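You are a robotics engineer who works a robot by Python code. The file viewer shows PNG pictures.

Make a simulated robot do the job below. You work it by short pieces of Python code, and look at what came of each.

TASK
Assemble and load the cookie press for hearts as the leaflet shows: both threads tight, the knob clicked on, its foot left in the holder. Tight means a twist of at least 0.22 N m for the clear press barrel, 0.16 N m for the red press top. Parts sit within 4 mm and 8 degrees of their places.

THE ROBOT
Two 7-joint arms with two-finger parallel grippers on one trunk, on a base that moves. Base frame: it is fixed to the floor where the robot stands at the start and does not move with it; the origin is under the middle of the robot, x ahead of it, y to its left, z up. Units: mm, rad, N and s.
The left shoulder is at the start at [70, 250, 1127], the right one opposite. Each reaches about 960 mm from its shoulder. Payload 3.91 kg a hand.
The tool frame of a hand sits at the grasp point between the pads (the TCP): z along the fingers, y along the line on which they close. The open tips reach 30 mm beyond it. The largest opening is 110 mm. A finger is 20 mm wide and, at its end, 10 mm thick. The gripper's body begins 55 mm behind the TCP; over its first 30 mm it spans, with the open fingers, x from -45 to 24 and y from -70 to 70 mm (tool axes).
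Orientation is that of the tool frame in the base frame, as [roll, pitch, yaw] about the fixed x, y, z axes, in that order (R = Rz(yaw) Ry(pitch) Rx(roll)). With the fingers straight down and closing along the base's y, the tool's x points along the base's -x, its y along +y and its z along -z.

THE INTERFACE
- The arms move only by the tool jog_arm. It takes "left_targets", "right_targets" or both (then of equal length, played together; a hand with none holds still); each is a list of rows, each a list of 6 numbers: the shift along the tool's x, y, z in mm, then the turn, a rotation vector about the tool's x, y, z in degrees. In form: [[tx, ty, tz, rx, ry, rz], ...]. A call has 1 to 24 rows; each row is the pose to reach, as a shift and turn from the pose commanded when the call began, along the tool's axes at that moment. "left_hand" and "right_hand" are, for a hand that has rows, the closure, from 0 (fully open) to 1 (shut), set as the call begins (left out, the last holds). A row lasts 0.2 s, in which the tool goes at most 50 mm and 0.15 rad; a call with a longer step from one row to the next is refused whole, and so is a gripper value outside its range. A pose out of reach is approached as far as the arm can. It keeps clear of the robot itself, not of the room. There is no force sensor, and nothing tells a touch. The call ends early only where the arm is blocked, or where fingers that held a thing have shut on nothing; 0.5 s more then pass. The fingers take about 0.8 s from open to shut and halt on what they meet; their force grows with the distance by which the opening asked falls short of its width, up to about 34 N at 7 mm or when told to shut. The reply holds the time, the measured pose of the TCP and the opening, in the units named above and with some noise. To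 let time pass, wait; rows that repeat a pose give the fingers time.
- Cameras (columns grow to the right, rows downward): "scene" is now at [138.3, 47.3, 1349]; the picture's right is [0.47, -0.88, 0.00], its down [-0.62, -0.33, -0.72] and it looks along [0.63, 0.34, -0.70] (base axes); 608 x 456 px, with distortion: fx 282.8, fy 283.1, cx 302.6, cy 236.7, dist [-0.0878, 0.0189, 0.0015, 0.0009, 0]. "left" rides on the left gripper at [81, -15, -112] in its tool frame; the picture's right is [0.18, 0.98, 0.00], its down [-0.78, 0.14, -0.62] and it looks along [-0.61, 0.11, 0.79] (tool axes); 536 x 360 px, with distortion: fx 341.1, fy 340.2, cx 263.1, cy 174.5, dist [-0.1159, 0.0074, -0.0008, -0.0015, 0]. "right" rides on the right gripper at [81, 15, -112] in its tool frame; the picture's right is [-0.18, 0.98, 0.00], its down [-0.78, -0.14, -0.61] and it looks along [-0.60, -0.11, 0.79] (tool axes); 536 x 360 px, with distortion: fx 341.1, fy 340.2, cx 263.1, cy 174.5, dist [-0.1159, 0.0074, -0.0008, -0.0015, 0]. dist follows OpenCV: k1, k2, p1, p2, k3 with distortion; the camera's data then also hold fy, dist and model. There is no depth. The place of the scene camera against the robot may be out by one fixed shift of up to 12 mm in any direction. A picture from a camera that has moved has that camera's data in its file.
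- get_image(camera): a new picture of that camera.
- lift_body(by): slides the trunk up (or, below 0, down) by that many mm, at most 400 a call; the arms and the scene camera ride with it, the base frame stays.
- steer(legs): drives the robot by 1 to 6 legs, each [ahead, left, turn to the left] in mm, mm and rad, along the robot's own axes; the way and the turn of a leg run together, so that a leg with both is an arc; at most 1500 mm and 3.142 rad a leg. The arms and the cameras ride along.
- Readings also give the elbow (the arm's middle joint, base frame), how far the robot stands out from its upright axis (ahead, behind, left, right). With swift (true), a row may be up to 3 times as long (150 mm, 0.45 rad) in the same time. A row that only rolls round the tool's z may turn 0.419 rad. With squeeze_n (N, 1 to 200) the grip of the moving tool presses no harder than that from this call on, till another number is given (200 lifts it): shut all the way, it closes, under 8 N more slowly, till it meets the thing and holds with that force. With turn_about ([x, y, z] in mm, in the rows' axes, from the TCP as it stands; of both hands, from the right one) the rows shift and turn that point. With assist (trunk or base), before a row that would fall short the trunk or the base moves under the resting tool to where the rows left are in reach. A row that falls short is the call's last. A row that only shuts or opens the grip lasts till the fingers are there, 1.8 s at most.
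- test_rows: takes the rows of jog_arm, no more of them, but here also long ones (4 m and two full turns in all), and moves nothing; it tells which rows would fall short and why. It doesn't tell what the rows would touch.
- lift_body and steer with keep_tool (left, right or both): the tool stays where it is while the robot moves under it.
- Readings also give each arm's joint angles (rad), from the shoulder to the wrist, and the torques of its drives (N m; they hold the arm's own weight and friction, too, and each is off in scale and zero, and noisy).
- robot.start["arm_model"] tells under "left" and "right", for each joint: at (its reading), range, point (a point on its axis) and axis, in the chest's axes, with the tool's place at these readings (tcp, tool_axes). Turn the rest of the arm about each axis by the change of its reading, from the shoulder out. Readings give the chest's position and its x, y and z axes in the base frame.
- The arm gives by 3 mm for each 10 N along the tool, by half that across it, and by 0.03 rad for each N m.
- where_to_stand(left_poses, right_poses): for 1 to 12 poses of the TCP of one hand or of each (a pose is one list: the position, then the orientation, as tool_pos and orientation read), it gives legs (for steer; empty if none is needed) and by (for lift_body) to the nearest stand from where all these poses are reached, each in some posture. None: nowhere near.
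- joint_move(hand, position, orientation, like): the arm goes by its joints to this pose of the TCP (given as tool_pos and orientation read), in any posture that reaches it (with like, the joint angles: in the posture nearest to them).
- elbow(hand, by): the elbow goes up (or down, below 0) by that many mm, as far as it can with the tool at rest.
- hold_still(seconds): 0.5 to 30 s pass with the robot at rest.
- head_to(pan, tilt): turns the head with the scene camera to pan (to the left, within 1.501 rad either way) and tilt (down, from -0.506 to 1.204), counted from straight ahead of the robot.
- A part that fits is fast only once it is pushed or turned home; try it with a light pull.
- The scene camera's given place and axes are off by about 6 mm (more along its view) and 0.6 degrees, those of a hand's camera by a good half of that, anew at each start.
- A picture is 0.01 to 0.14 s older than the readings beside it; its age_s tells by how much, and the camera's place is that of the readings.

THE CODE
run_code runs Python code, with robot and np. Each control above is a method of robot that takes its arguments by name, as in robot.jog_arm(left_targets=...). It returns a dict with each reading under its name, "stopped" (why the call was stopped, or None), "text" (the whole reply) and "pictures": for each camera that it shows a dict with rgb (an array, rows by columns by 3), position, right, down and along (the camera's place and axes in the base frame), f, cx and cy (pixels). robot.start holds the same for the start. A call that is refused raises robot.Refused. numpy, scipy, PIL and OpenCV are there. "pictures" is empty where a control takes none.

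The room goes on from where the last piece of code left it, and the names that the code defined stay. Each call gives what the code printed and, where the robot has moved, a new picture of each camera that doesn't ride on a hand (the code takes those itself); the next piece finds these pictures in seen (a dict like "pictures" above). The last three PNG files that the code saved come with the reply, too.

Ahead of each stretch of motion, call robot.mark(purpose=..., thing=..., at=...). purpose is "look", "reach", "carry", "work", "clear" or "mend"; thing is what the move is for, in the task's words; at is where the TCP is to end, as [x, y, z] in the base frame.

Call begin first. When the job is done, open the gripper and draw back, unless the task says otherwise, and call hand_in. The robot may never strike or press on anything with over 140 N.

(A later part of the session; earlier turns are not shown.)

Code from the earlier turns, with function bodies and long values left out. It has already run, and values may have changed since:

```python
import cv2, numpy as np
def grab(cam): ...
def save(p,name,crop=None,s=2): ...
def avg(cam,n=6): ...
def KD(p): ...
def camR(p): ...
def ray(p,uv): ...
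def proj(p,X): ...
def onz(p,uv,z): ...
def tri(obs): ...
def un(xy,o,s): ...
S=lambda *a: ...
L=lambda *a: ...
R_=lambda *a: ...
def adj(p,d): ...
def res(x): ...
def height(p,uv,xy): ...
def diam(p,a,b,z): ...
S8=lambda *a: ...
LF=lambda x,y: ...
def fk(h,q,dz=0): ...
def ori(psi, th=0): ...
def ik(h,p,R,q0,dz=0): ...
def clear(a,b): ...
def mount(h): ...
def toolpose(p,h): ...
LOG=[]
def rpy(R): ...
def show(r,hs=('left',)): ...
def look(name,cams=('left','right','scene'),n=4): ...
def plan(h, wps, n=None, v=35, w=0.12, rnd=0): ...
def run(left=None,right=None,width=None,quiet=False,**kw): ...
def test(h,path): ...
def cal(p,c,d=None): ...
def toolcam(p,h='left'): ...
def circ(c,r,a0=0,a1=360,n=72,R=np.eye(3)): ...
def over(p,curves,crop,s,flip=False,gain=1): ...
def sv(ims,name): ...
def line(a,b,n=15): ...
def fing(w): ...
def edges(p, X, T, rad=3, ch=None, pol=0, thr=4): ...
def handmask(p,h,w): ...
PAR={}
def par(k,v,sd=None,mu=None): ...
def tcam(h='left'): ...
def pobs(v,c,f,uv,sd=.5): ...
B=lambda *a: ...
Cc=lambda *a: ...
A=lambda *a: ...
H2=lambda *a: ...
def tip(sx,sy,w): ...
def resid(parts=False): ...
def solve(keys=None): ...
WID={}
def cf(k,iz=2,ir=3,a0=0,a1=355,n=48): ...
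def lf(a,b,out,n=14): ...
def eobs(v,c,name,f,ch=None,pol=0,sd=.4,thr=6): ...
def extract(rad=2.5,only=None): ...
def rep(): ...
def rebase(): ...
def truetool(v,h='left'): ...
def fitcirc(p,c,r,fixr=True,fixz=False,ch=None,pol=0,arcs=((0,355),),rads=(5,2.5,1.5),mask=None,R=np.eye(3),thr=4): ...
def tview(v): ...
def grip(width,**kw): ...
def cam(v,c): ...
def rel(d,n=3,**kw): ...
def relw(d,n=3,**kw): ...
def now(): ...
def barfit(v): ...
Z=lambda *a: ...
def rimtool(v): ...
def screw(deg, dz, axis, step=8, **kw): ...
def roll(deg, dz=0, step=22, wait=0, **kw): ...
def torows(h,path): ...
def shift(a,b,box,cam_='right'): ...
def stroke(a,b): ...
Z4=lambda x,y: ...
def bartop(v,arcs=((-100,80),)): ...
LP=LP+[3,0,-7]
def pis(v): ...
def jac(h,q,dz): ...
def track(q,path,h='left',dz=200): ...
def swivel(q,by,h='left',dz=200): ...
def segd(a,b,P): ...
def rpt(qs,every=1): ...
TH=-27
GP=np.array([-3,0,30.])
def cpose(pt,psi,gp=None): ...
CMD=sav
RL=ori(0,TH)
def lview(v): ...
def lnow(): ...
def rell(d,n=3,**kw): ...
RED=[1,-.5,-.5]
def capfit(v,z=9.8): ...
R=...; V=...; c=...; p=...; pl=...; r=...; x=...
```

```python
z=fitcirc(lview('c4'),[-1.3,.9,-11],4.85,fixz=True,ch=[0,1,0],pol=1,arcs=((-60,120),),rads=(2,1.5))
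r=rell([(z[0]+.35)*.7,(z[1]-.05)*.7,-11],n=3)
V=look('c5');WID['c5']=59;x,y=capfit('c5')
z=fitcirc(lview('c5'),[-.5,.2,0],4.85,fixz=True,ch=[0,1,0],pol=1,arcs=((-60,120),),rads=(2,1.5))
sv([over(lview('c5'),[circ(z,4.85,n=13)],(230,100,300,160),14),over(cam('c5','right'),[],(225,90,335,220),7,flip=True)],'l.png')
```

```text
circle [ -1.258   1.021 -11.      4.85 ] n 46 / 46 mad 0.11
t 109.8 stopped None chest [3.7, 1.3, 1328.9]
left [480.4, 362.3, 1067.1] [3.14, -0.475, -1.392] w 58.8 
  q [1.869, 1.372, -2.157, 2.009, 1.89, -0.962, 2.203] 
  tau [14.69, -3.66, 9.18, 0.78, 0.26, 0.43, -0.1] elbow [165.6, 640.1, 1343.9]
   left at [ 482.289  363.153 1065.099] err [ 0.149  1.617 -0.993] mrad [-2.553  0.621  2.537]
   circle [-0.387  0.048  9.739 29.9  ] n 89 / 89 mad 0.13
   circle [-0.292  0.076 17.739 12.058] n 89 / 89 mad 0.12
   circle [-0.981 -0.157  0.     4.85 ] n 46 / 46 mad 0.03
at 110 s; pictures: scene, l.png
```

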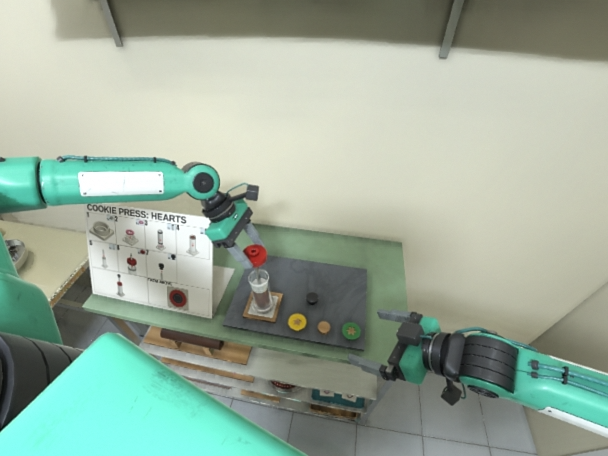

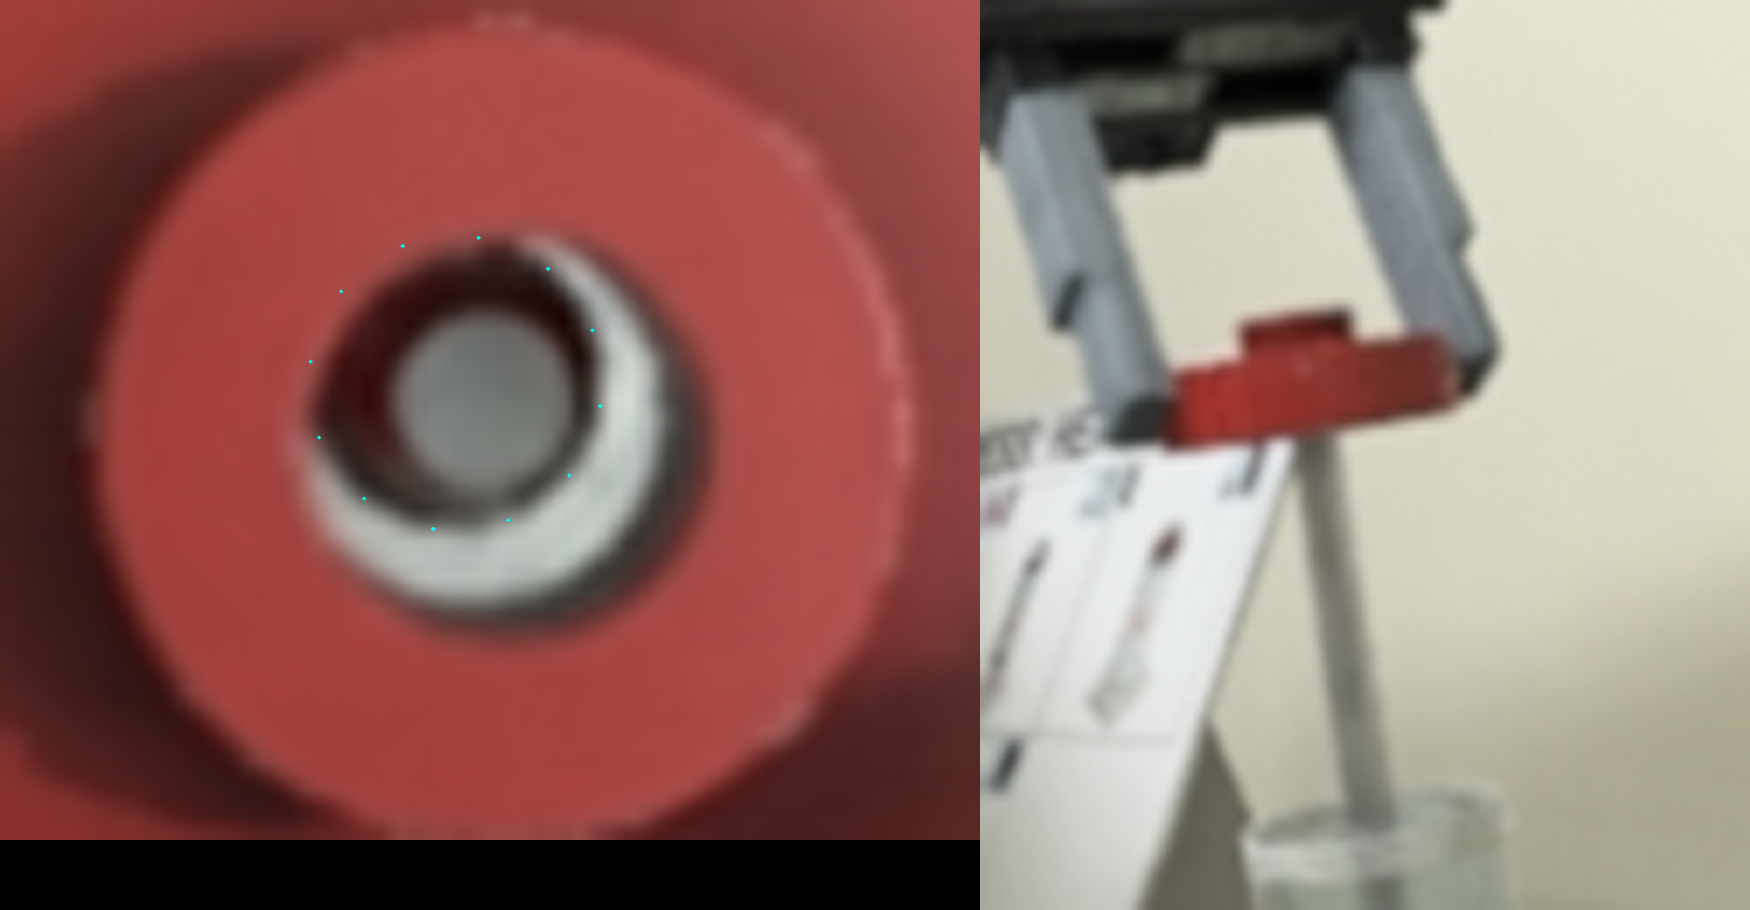

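```python
r=rell([-.5,0,-14],n=3)
e=now()[0][2]-CMD['left'][0][2];print('lag',e)
if e<2.5:
    r=rell([0,0,966.5-lnow()[0][2]],n=6)
V=look('c6');WID['c6']=59;x,y=capfit('c6')
p,R=lnow();print(p);c=R.T@([484.6,351.5,1048]-p);print(c)
sv([over(lview('c6'),[circ(c,3.7,n=9)],(180,50,380,220),5),over(cam('c6','right'),[circ([484.6,351.5,958],26.1,n=20)],(215,60,335,220),6,flip=True)],'l.png')
```

```text
t 110.7 stopped None chest [3.9, 1.3, 1329.0]
left [482.1, 362.4, 1052.9] [3.14, -0.475, -1.392] w 58.8 
  q [1.84, 1.361, -2.162, 1.998, 1.883, -0.93, 2.194] 
  tau [14.85, -3.58, 9.09, 1.39, 0.19, 0.39, -0.05] elbow [170.9, 636.9, 1341.4]
   left at [ 482.468  362.017 1051.671] err [ 0.241  0.973 -0.421] mrad [-4.808  1.311  4.045]
lag -0.15661758628903044
t 112.3 stopped None chest [3.8, 1.3, 1328.8]
left [480.4, 363.0, 995.5] [3.14, -0.475, -1.391] w 58.8 
  q [1.655, 1.321, -2.117, 1.943, 1.847, -0.819, 2.149] 
  tau [15.81, -0.64, 8.84, 1.58, 0.15, 0.28, -0.03] elbow [184.3, 633.0, 1327.6]
   left at [482.719 362.647 995.207] err [0.492 1.603 0.508] mrad [-2.692  1.229  1.828]
   circle [-0.391  0.108  9.683 29.9  ] n 89 / 89 mad 0.14
   circle [-0.284  0.057 17.683 12.109] n 70 / 89 mad 0.25
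[483.646 352.171 966.938]
[-1.025 -0.686 81.061]
at 112 s; pictures: scene, l.png
```

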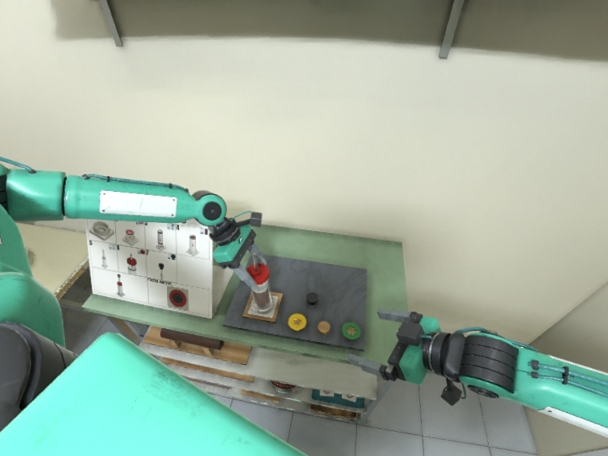

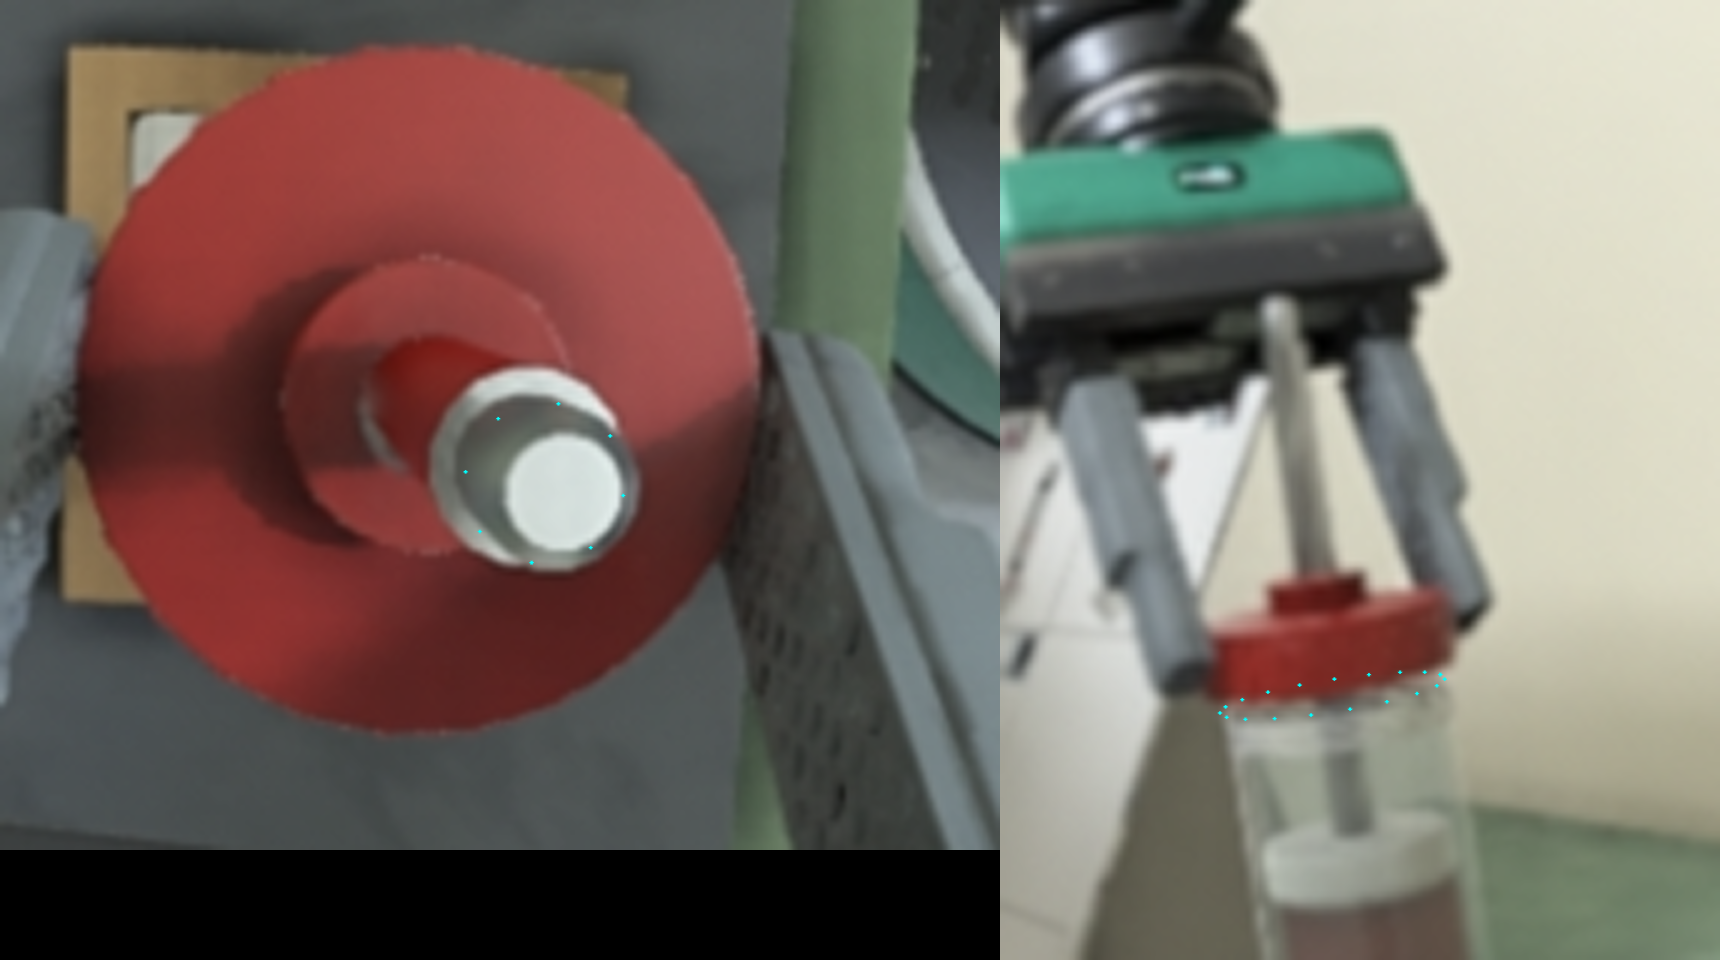

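```python
Z=lambda *a:un(a,(180,50),5)
pobs('c6','left','hFR',Z(67,46));pobs('c6','left','hNR',Z(627,73));pobs('c6','left','hFL',Z(61,599))
cam('c6','left');solve(['v_c6_left']);p,R=truetool('c6');cc=p+R@(GP+RL.T@[-.35,.05,0]);print(cc)
d=np.array([484.7,351.0])-cc[:2];print(d)
p,R=CMD['left']
r=run([(p+[d[0]*.7,d[1]*.7,-z],R) for z in(1,3.5,6,9)])
V=look('c7');WID['c7']=59;x,y=capfit('c7');print(lnow()[0])
sv([over(lview('c7'),[],(180,50,380,220),5),over(cam('c7','right'),[circ([484.6,351.5,958],26.1,n=20)],(225,60,325,160),8,flip=True)],'l.png')
```

```text
[484.192 352.071 967.146]
[ 0.508 -1.071]
t 113.4 stopped None chest [3.7, 1.4, 1328.8]
left [481.8, 361.5, 988.1] [3.141, -0.476, -1.391] w 58.8 
  q [1.635, 1.309, -2.121, 1.934, 1.843, -0.796, 2.147] 
  tau [13.7, 0.17, 8.38, 1.49, 0.3, 0.38, -0.06] elbow [188.4, 631.2, 1324.1]
   left at [481.667 361.174 986.938] err [-0.915  0.88   1.239] mrad [-3.82  -1.458  2.867]
   circle [-0.362  0.104  9.69  29.9  ] n 88 / 89 mad 0.13
   circle [-0.349  0.086 17.69  12.092] n 69 / 89 mad 0.25
[483.907 350.655 959.121]
at 113 s; pictures: scene, l.png
```

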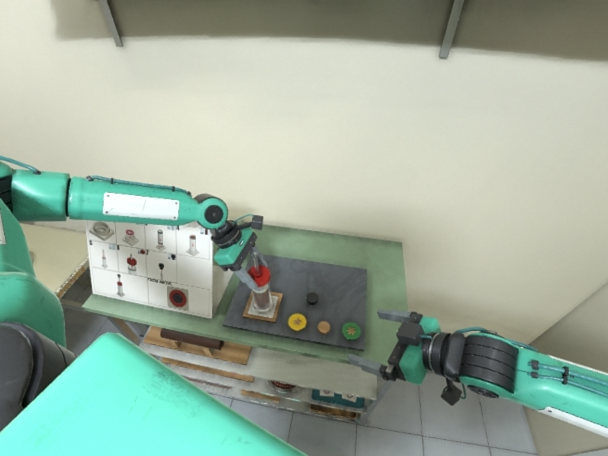

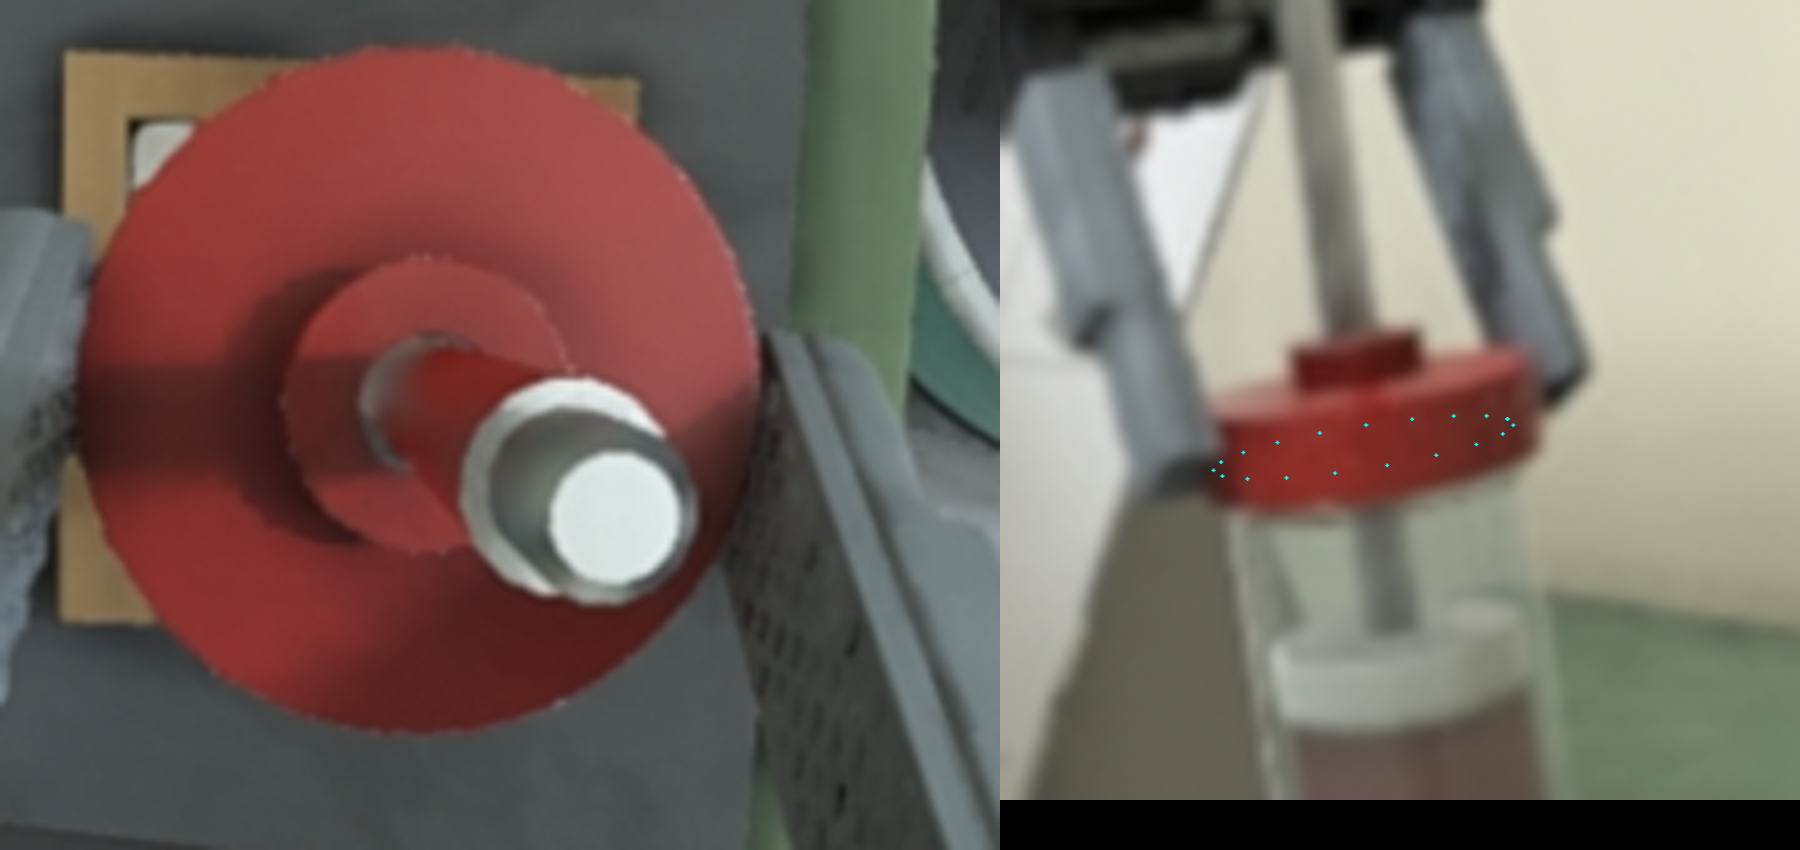

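```python
GC=GP+RL.T@[-.35,.05,0]
def cone(psi1,dz,ax=None,wait=0,step=8.4,dry=False,**kw):
    global PSI
    p,R=CMD['left'];c0=p+R@GC;c1=c0-[0,0,dz]
    if ax is not None: c1[:2]=ax
    n=int(np.ceil(abs(psi1-PSI)/step+.8));w=np.ones(n);w[[0,-1]]=.6;us=np.r_[np.zeros(wait),np.cumsum(w)/w.sum()]
    path=[cpose(c0+(c1-c0)*u,PSI+(psi1-PSI)*u,GC) for u in us]
    t=robot.test_rows(left_targets=torows('left',path))['text']
    if dry or 'every row' not in t: print(t);assert dry
    if dry: return
    r=run(path,**kw);PSI=psi1;p,R=now();print('  psi',PSI,'cmd',c1,'is',p+R@GC);return r
PSI=100;print(CMD['left'][0]+CMD['left'][1]@GC)
robot.mark(purpose='work',thing='red press top',at=[474,352,981])
r=cone(-20,1.8,ax=(484.7,350.4),squeeze_n=12)
V=look('c8');WID['c8']=59;x,y=capfit('c8')
sv([over(lview('c8'),[],(180,50,380,220),5),over(cam('c8','right'),[circ([484.6,351.5,953.9],29.9,n=20)],(205,0,335,200),5,flip=True)],'l.png')
cone(-190,1,dry=True)
```

```text
[484.495 349.16  957.607]
t 117.0 stopped None chest [5.2, 0.4, 1324.5]
left [495.2, 345.2, 986.1] [3.136, -0.481, 2.789] w 58.9 
  q [1.646, 0.862, -2.129, 1.716, 1.761, -1.501, 0.429] 
  tau [21.94, -0.2, 7.77, 0.79, 0.33, 0.45, -0.17] elbow [342.4, 541.6, 1334.7]
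   left at [495.705 345.426 986.22 ] err [ 0.407 -1.063  2.32 ] mrad [ 6.906  6.584 -5.587]
  psi -20 cmd [484.7   350.4   955.807] is [484.892 349.677 957.816]
   circle [-0.323  0.022  9.709 29.9  ] n 89 / 89 mad 0.13
   circle [-0.336  0.035 17.709 12.047] n 69 / 89 mad 0.26
every row is in reach
at 117 s; pictures: scene, l.png
```

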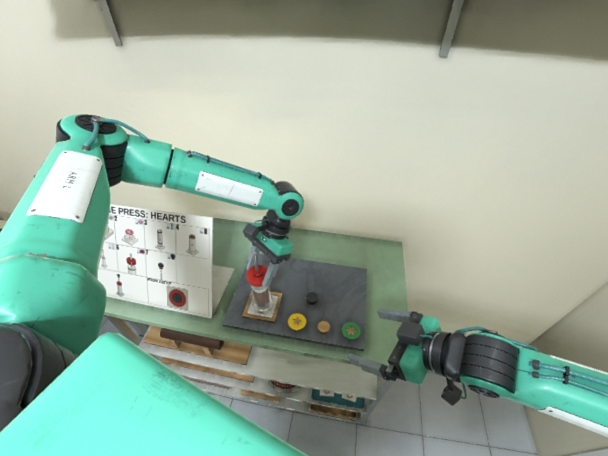

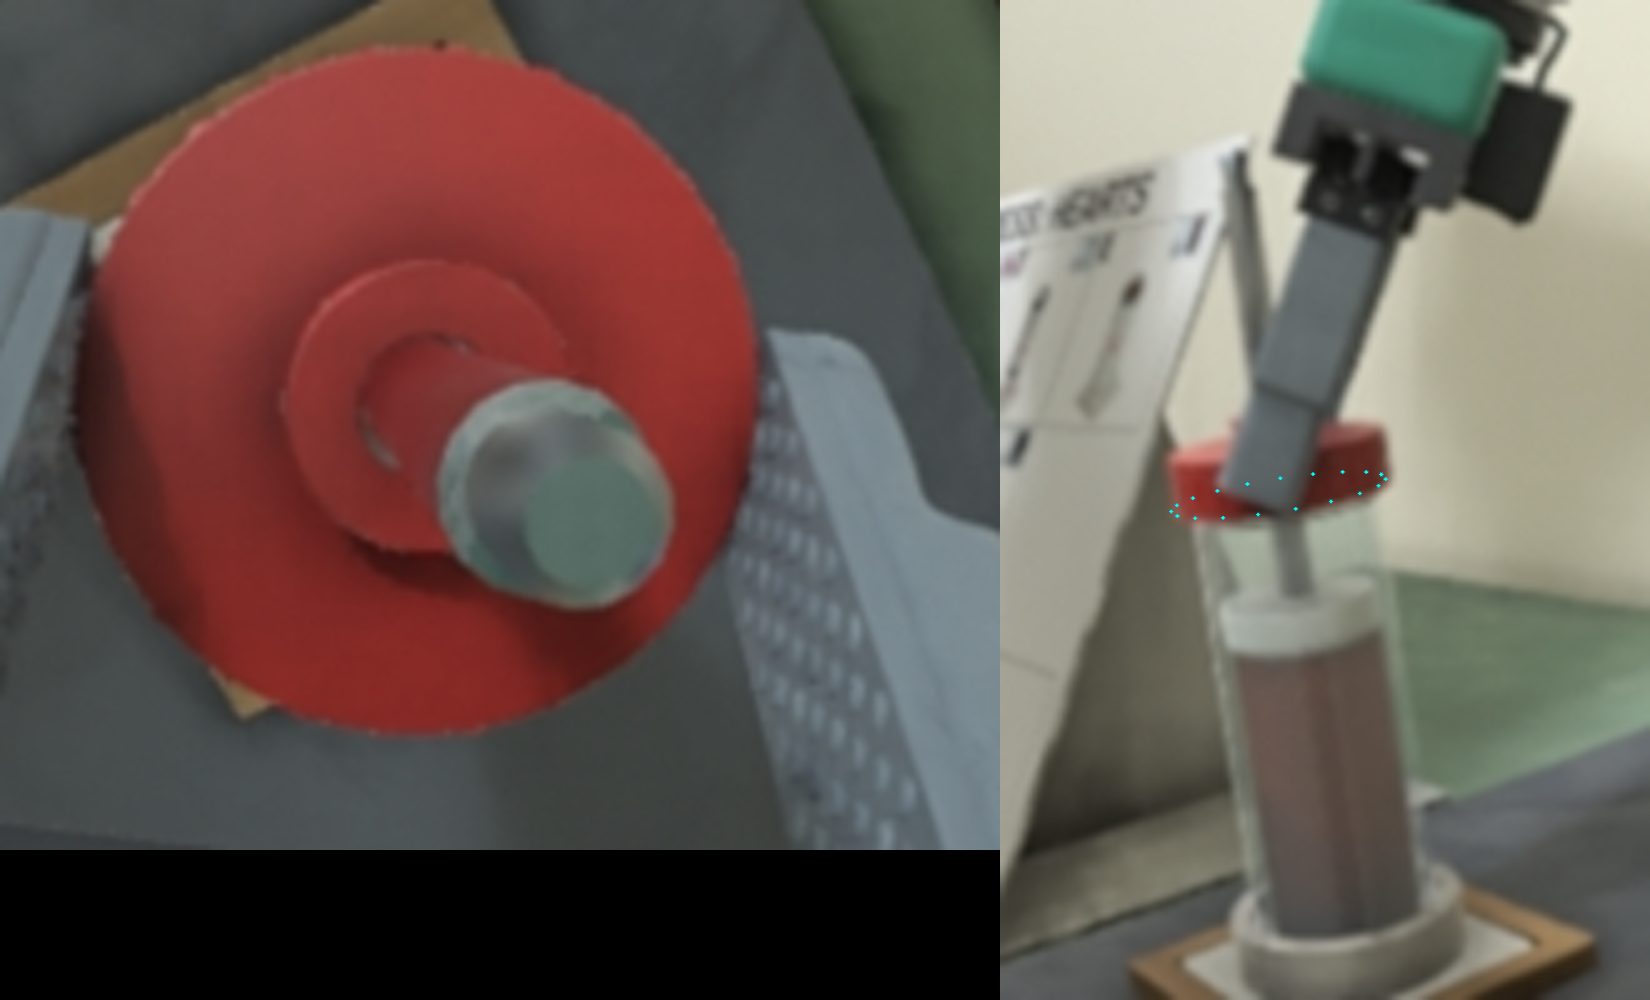

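```python
def capview(v,w=59):
    V=look(v);WID[v]=w;x,y=capfit(v,ZC)
    sv([over(lview(v),[],(170,50,380,220),5),over(cam(v,'right'),[circ([484.6,351.5,953.9],29.9,n=20)],(205,0,335,200),5,flip=True)],'l.png');return x
ZC=9.8
r=cone(-185,.6,ax=(484.7,350.8))
x=capview('c9')
```

```text
t 121.5 stopped None chest [4.1, 1.0, 1324.6]
left [472.5, 352.3, 985.5] [-3.141, -0.472, -0.089] w 58.9 
  q [1.606, 1.302, -2.162, 2.239, 0.719, -0.899, -1.953] 
  tau [12.56, 1.06, 6.72, 2.7, -0.21, 0.29, -0.08] elbow [193.4, 631.6, 1316.9]
   left at [472.913 352.387 984.712] err [-0.538  0.552  1.413] mrad [ 0.866 -0.497 -2.389]
  psi -185 cmd [484.7   350.8   955.207] is [484.167 351.506 956.668]
   circle [-0.211  0.063  9.756 29.9  ] n 86 / 89 mad 0.15
   circle [-0.301 -0.129 17.756 12.138] n 61 / 89 mad 0.17
at 121 s; pictures: scene, l.png
```

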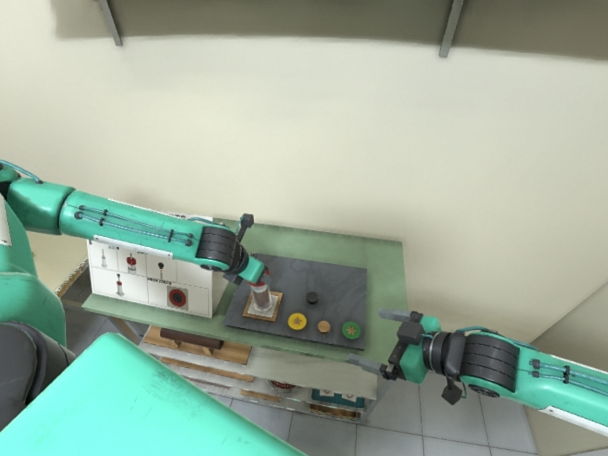

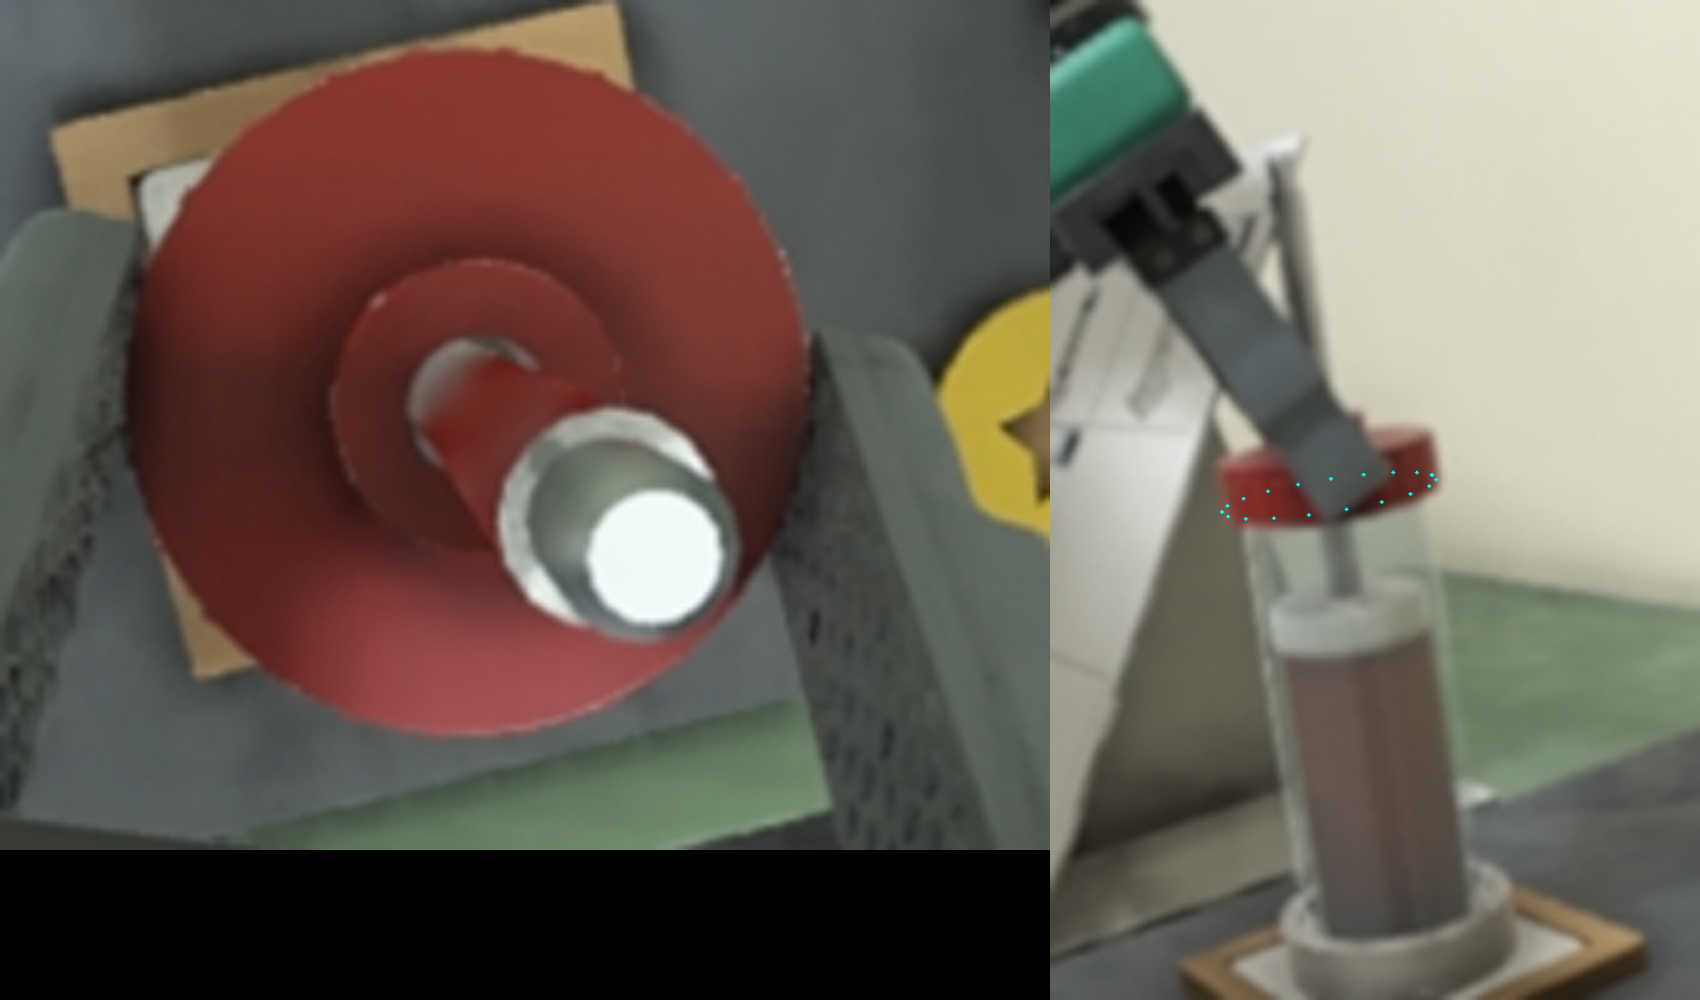

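```python
r=cone(105,2.5,ax=(484.7,351.2),wait=2,step=14,width=76,swift=True)
ZC=13;x=capview('c10',76)
```

```text
t 127.0 stopped None chest [3.9, 2.1, 1327.1]
left [479.4, 363.3, 981.3] [3.141, -0.471, -1.301] w 75.9 
  q [1.124, 1.354, -1.546, 1.953, 1.688, -0.88, 2.292] 
  tau [13.8, 9.57, 9.05, 2.8, 0.28, 0.46, -0.1] elbow [165.3, 636.0, 1280.9]
   left at [480.66  363.733 980.433] err [-1.164  1.609 -0.366] mrad [0.176 4.771 4.19 ]
  psi 105 cmd [484.7   351.2   952.707] is [483.017 352.809 952.409]
   circle [-1.285 -0.45  13.924 29.9  ] n 85 / 89 mad 0.12
   circle [-1.137 -0.555 21.924 12.068] n 68 / 89 mad 0.32
at 127 s; pictures: scene, l.png
```

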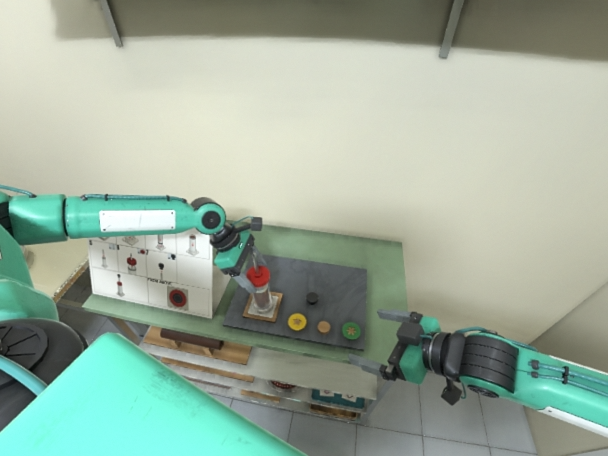

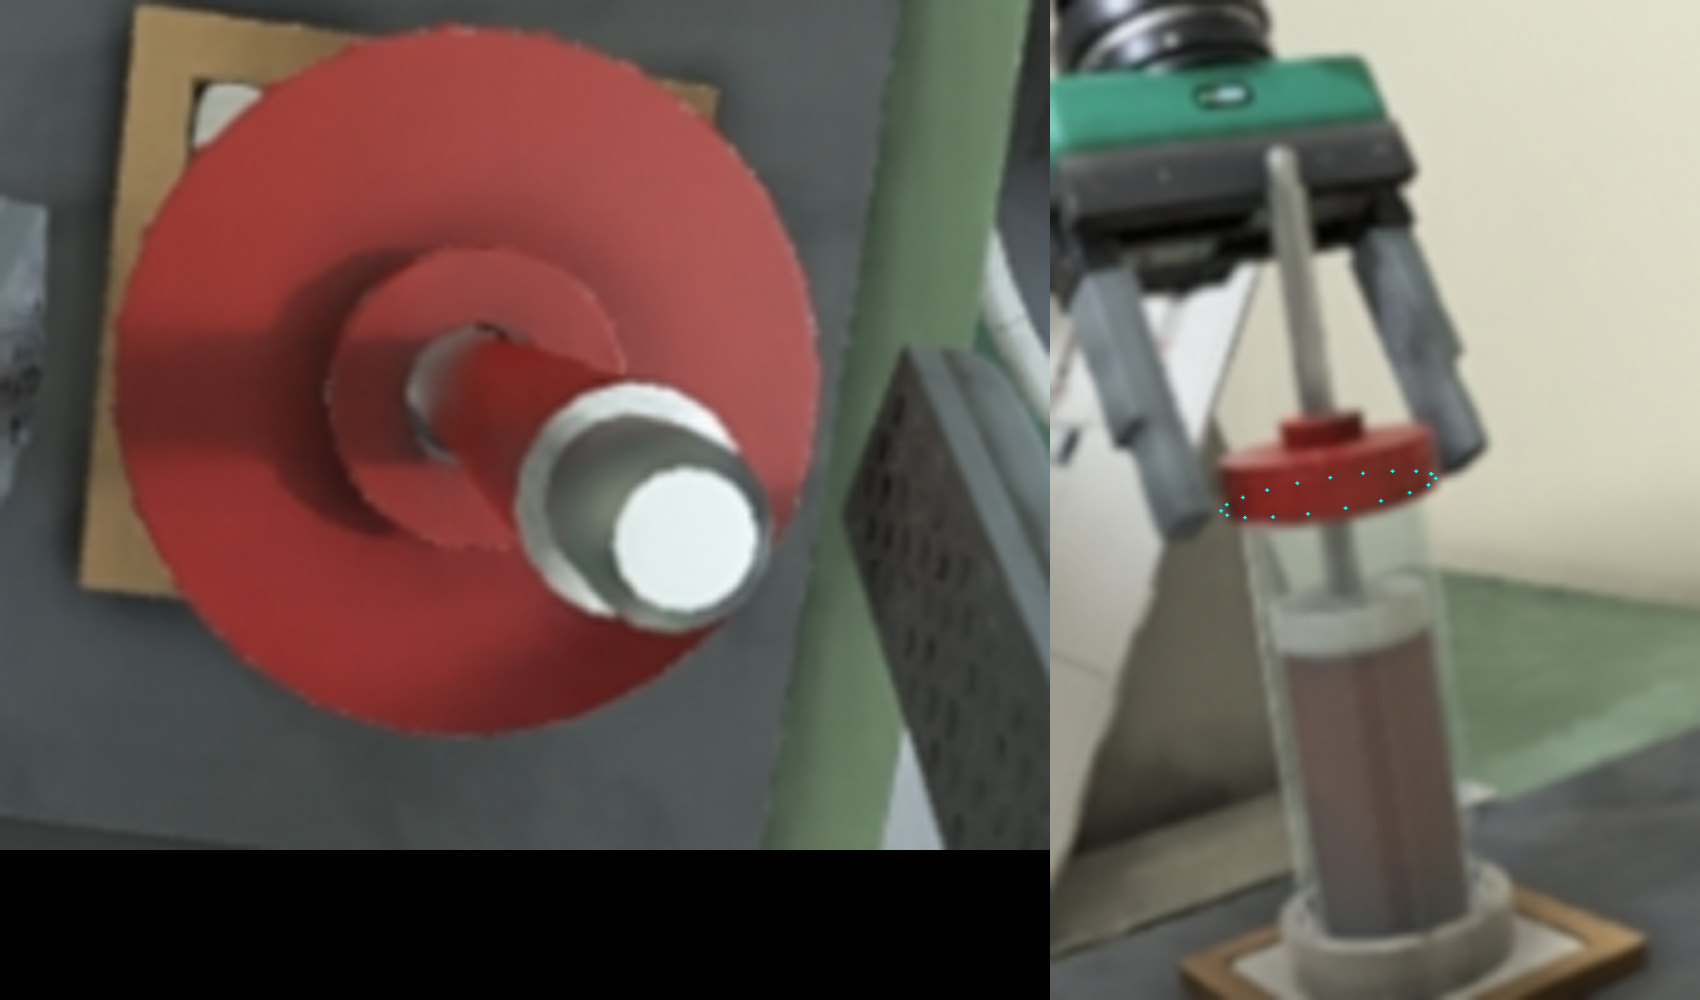

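```python
def chk():
    qs=track(LOG[-1]['left_joint angles'],[cpose((484.6,351.5,950),a) for a in np.arange(PSI,-190,-10)])
    m=min(segd(*fk('left',q,200)[2][[3,5]],LP) for q in qs);print('min forearm-leaflet',m,'q6',min(q[5] for q in qs));assert m>88
def cstroke(x):
    chk()
    r=rell([(x[0]+.35)*.7,x[1]*.7,0],n=1,width=0,squeeze_n=9)
    if r['left_width']>60.5: r=grip(0)
    r=cone(-40,1.6,ax=(484.7,351.0))
    if r['left_joint torques'][6]>-.24: r=cone(-185,.7,ax=(484.7,351.0))
    return r
r=cstroke(x)
ZC=14;x=capview('c11')
```

```text
min forearm-leaflet 106.98672565031258 q6 -1.750628542231667
t 128.9 stopped None chest [4.2, 2.3, 1327.0]
left [479.9, 361.4, 980.0] [3.14, -0.472, -1.308] w 58.7 
  q [1.122, 1.353, -1.545, 1.953, 1.689, -0.88, 2.286] 
  tau [14.59, 10.15, 9.58, 2.97, 0.41, 0.41, -0.01] elbow [167.6, 636.7, 1281.4]
   left at [481.203 362.356 979.89 ] err [-1.095  0.782 -0.909] mrad [-2.439 -0.187  0.226]
t 133.2 stopped None chest [5.4, 0.9, 1326.0]
left [491.5, 343.3, 979.9] [3.137, -0.47, 2.442] w 58.6 
  q [1.33, 0.915, -1.712, 1.785, 1.438, -1.742, 0.211] 
  tau [23.3, 4.53, 9.08, 2.42, 0.25, -0.66, -0.11] elbow [322.2, 553.0, 1262.4]
   left at [491.863 344.153 980.838] err [-1.458  0.453  1.639] mrad [ 3.536 -4.292 -3.199]
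  psi -40 cmd [484.7   351.    951.107] is [483.404 351.353 951.916]
t 137.3 stopped None chest [4.9, 1.2, 1325.1]
left [472.3, 351.6, 980.8] [-3.141, -0.469, -0.082] w 58.6 
  q [1.543, 1.3, -2.11, 2.231, 0.71, -0.904, -1.951] 
  tau [13.31, 1.55, 7.25, 3.93, -0.27, 0.42, -0.05] elbow [192.5, 627.9, 1314.0]
   left at [473.466 352.554 978.659] err [0.016 0.52  0.159] mrad [0.025 5.455 2.775]
  psi -185 cmd [484.7   351.    950.407] is [484.182 351.275 951.226]
   circle [-0.043  0.106 13.455 29.9  ] n 78 / 89 mad 0.22
   circle [-0.001 -0.042 21.455 12.163] n 70 / 89 mad 0.25
at 137 s; pictures: scene, l.png
```

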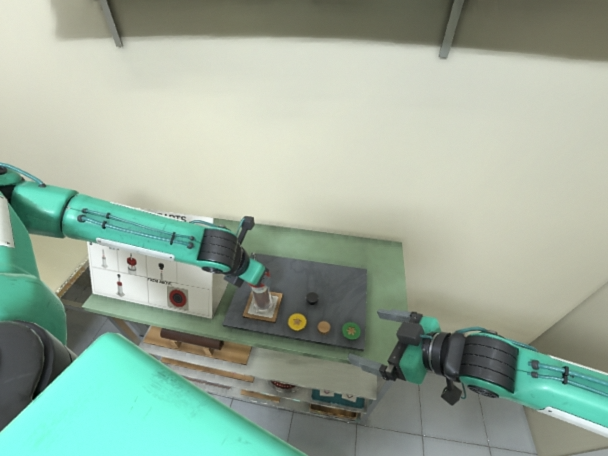

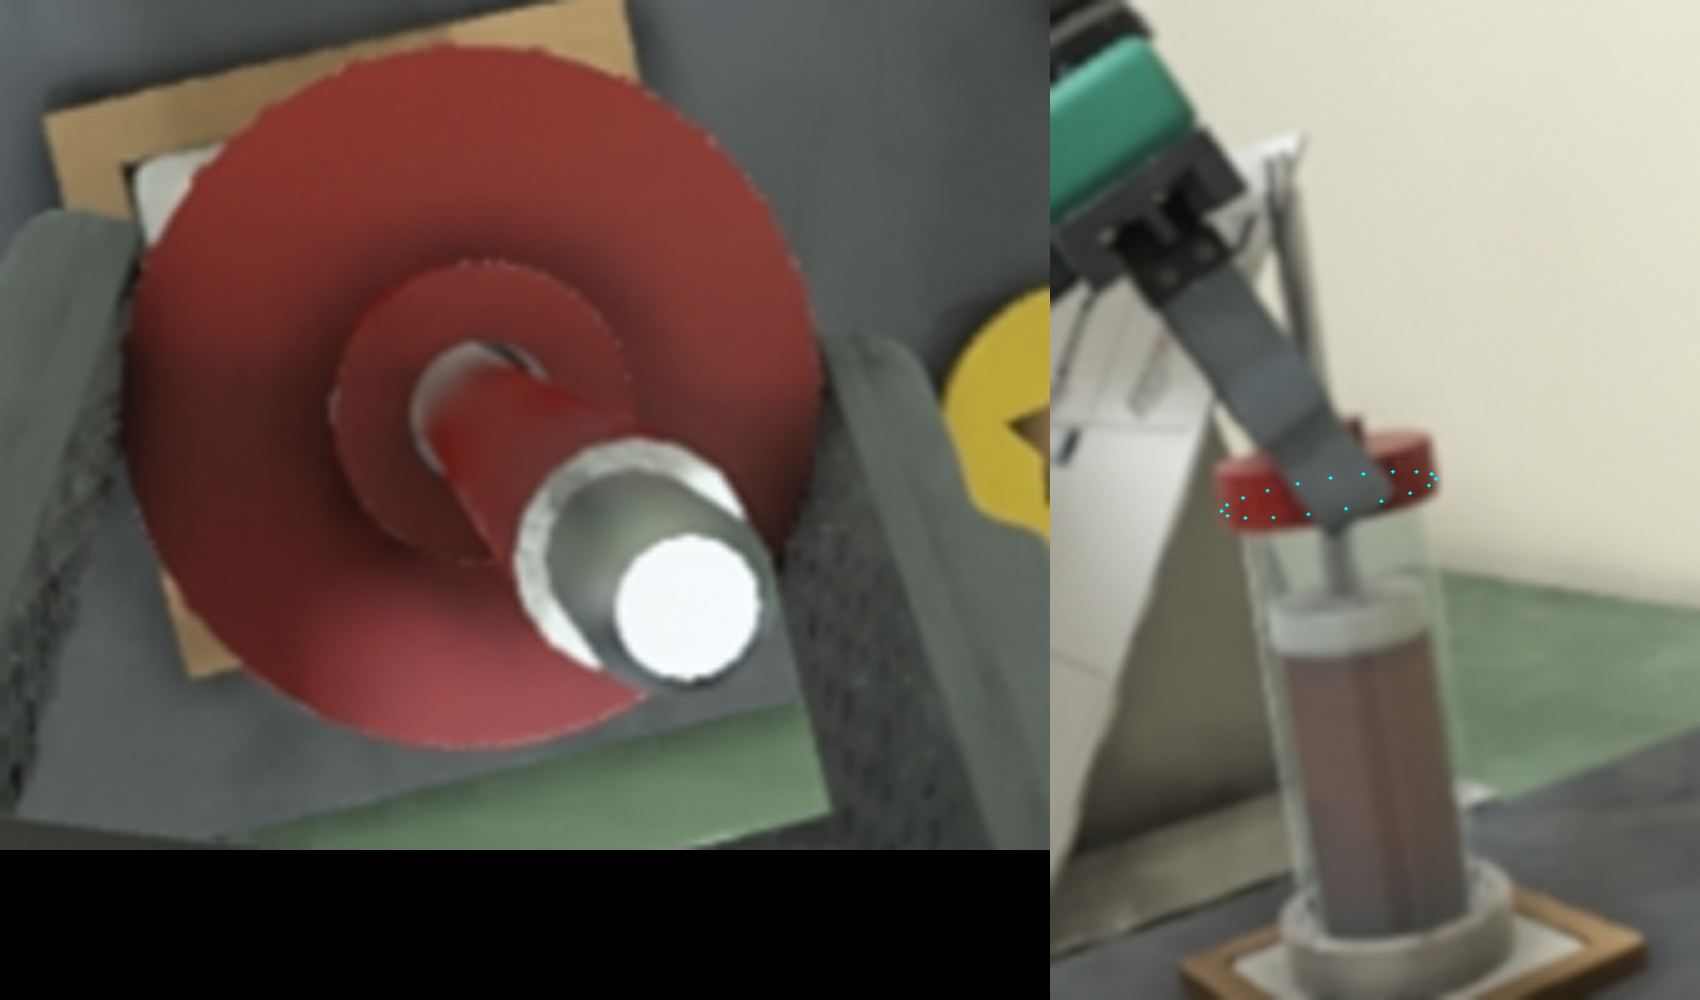

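```python
r=cone(105,-.5,ax=(485.1,350.4),wait=2,step=14,width=76,swift=True)
x=capview('c12',76);print('top shoulder z',lnow()[0][2]+x[2])
r=cstroke(x)
x=capview('c13');print('top shoulder z',lnow()[0][2]+x[2])
```

```text
t 142.9 stopped None chest [5.0, 1.1, 1324.6]
left [480.9, 361.4, 980.6] [-3.139, -0.469, -1.311] w 75.8 
  q [1.147, 1.351, -1.573, 1.951, 1.688, -0.874, 2.288] 
  tau [13.76, 8.52, 9.03, 1.9, 0.28, 0.44, -0.06] elbow [166.4, 636.3, 1284.2]
   left at [482.932 361.858 980.017] err [0.708 0.533 1.018] mrad [ 1.936 -2.566  0.003]
  psi 105 cmd [485.1   350.4   950.907] is [485.064 350.958 951.853]
   circle [-0.107  0.471 12.738 29.9  ] n 82 / 89 mad 0.13
   circle [ 0.049  0.345 20.738 12.053] n 70 / 89 mad 0.29
top shoulder z 964.5910193547159
min forearm-leaflet 106.98670996911021 q6 -1.740464612225645
t 144.8 stopped None chest [5.0, 1.4, 1324.7]
left [480.5, 361.3, 980.7] [3.139, -0.475, -1.306] w 58.5 
  q [1.145, 1.351, -1.569, 1.95, 1.695, -0.874, 2.286] 
  tau [14.1, 7.83, 8.71, 3.5, 0.37, 0.28, 0.05] elbow [166.4, 636.3, 1284.2]
   left at [481.872 361.695 979.116] err [0.009 0.292 0.117] mrad [-3.084  1.679 -1.168]
t 149.1 stopped None chest [5.3, 0.9, 1327.2]
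left [492.2, 342.3, 980.2] [3.136, -0.473, 2.446] w 58.4 
  q [1.337, 0.909, -1.721, 1.78, 1.445, -1.738, 0.213] 
  tau [21.73, 3.35, 8.32, 2.17, 0.57, -0.14, -0.11] elbow [323.0, 552.9, 1263.8]
   left at [493.36  344.324 978.917] err [0.039 0.624 1.518] mrad [ 3.454 -3.485 -0.035]
  psi -40 cmd [484.7   351.    949.307] is [484.457 350.909 951.112]
t 153.2 stopped None chest [4.3, 2.3, 1324.6]
left [471.8, 351.2, 977.9] [-3.141, -0.473, -0.09] w 58.4 
  q [1.569, 1.299, -2.142, 2.234, 0.7, -0.895, -1.944] 
  tau [11.36, 1.45, 6.17, 3.56, -0.04, 0.28, -0.12] elbow [196.2, 630.9, 1315.5]
   left at [473.07  350.969 978.528] err [-0.381 -1.065  1.829] mrad [ 2.591 -3.303 -4.507]
  psi -185 cmd [484.7   351.    948.607] is [483.972 350.272 949.806]
   circle [ 0.051  0.054 12.862 29.9  ] n 77 / 89 mad 0.14
   circle [ 0.109  0.029 20.862 12.229] n 68 / 89 mad 0.23
top shoulder z 962.6675804474718
at 153 s; pictures: scene, l.png
```

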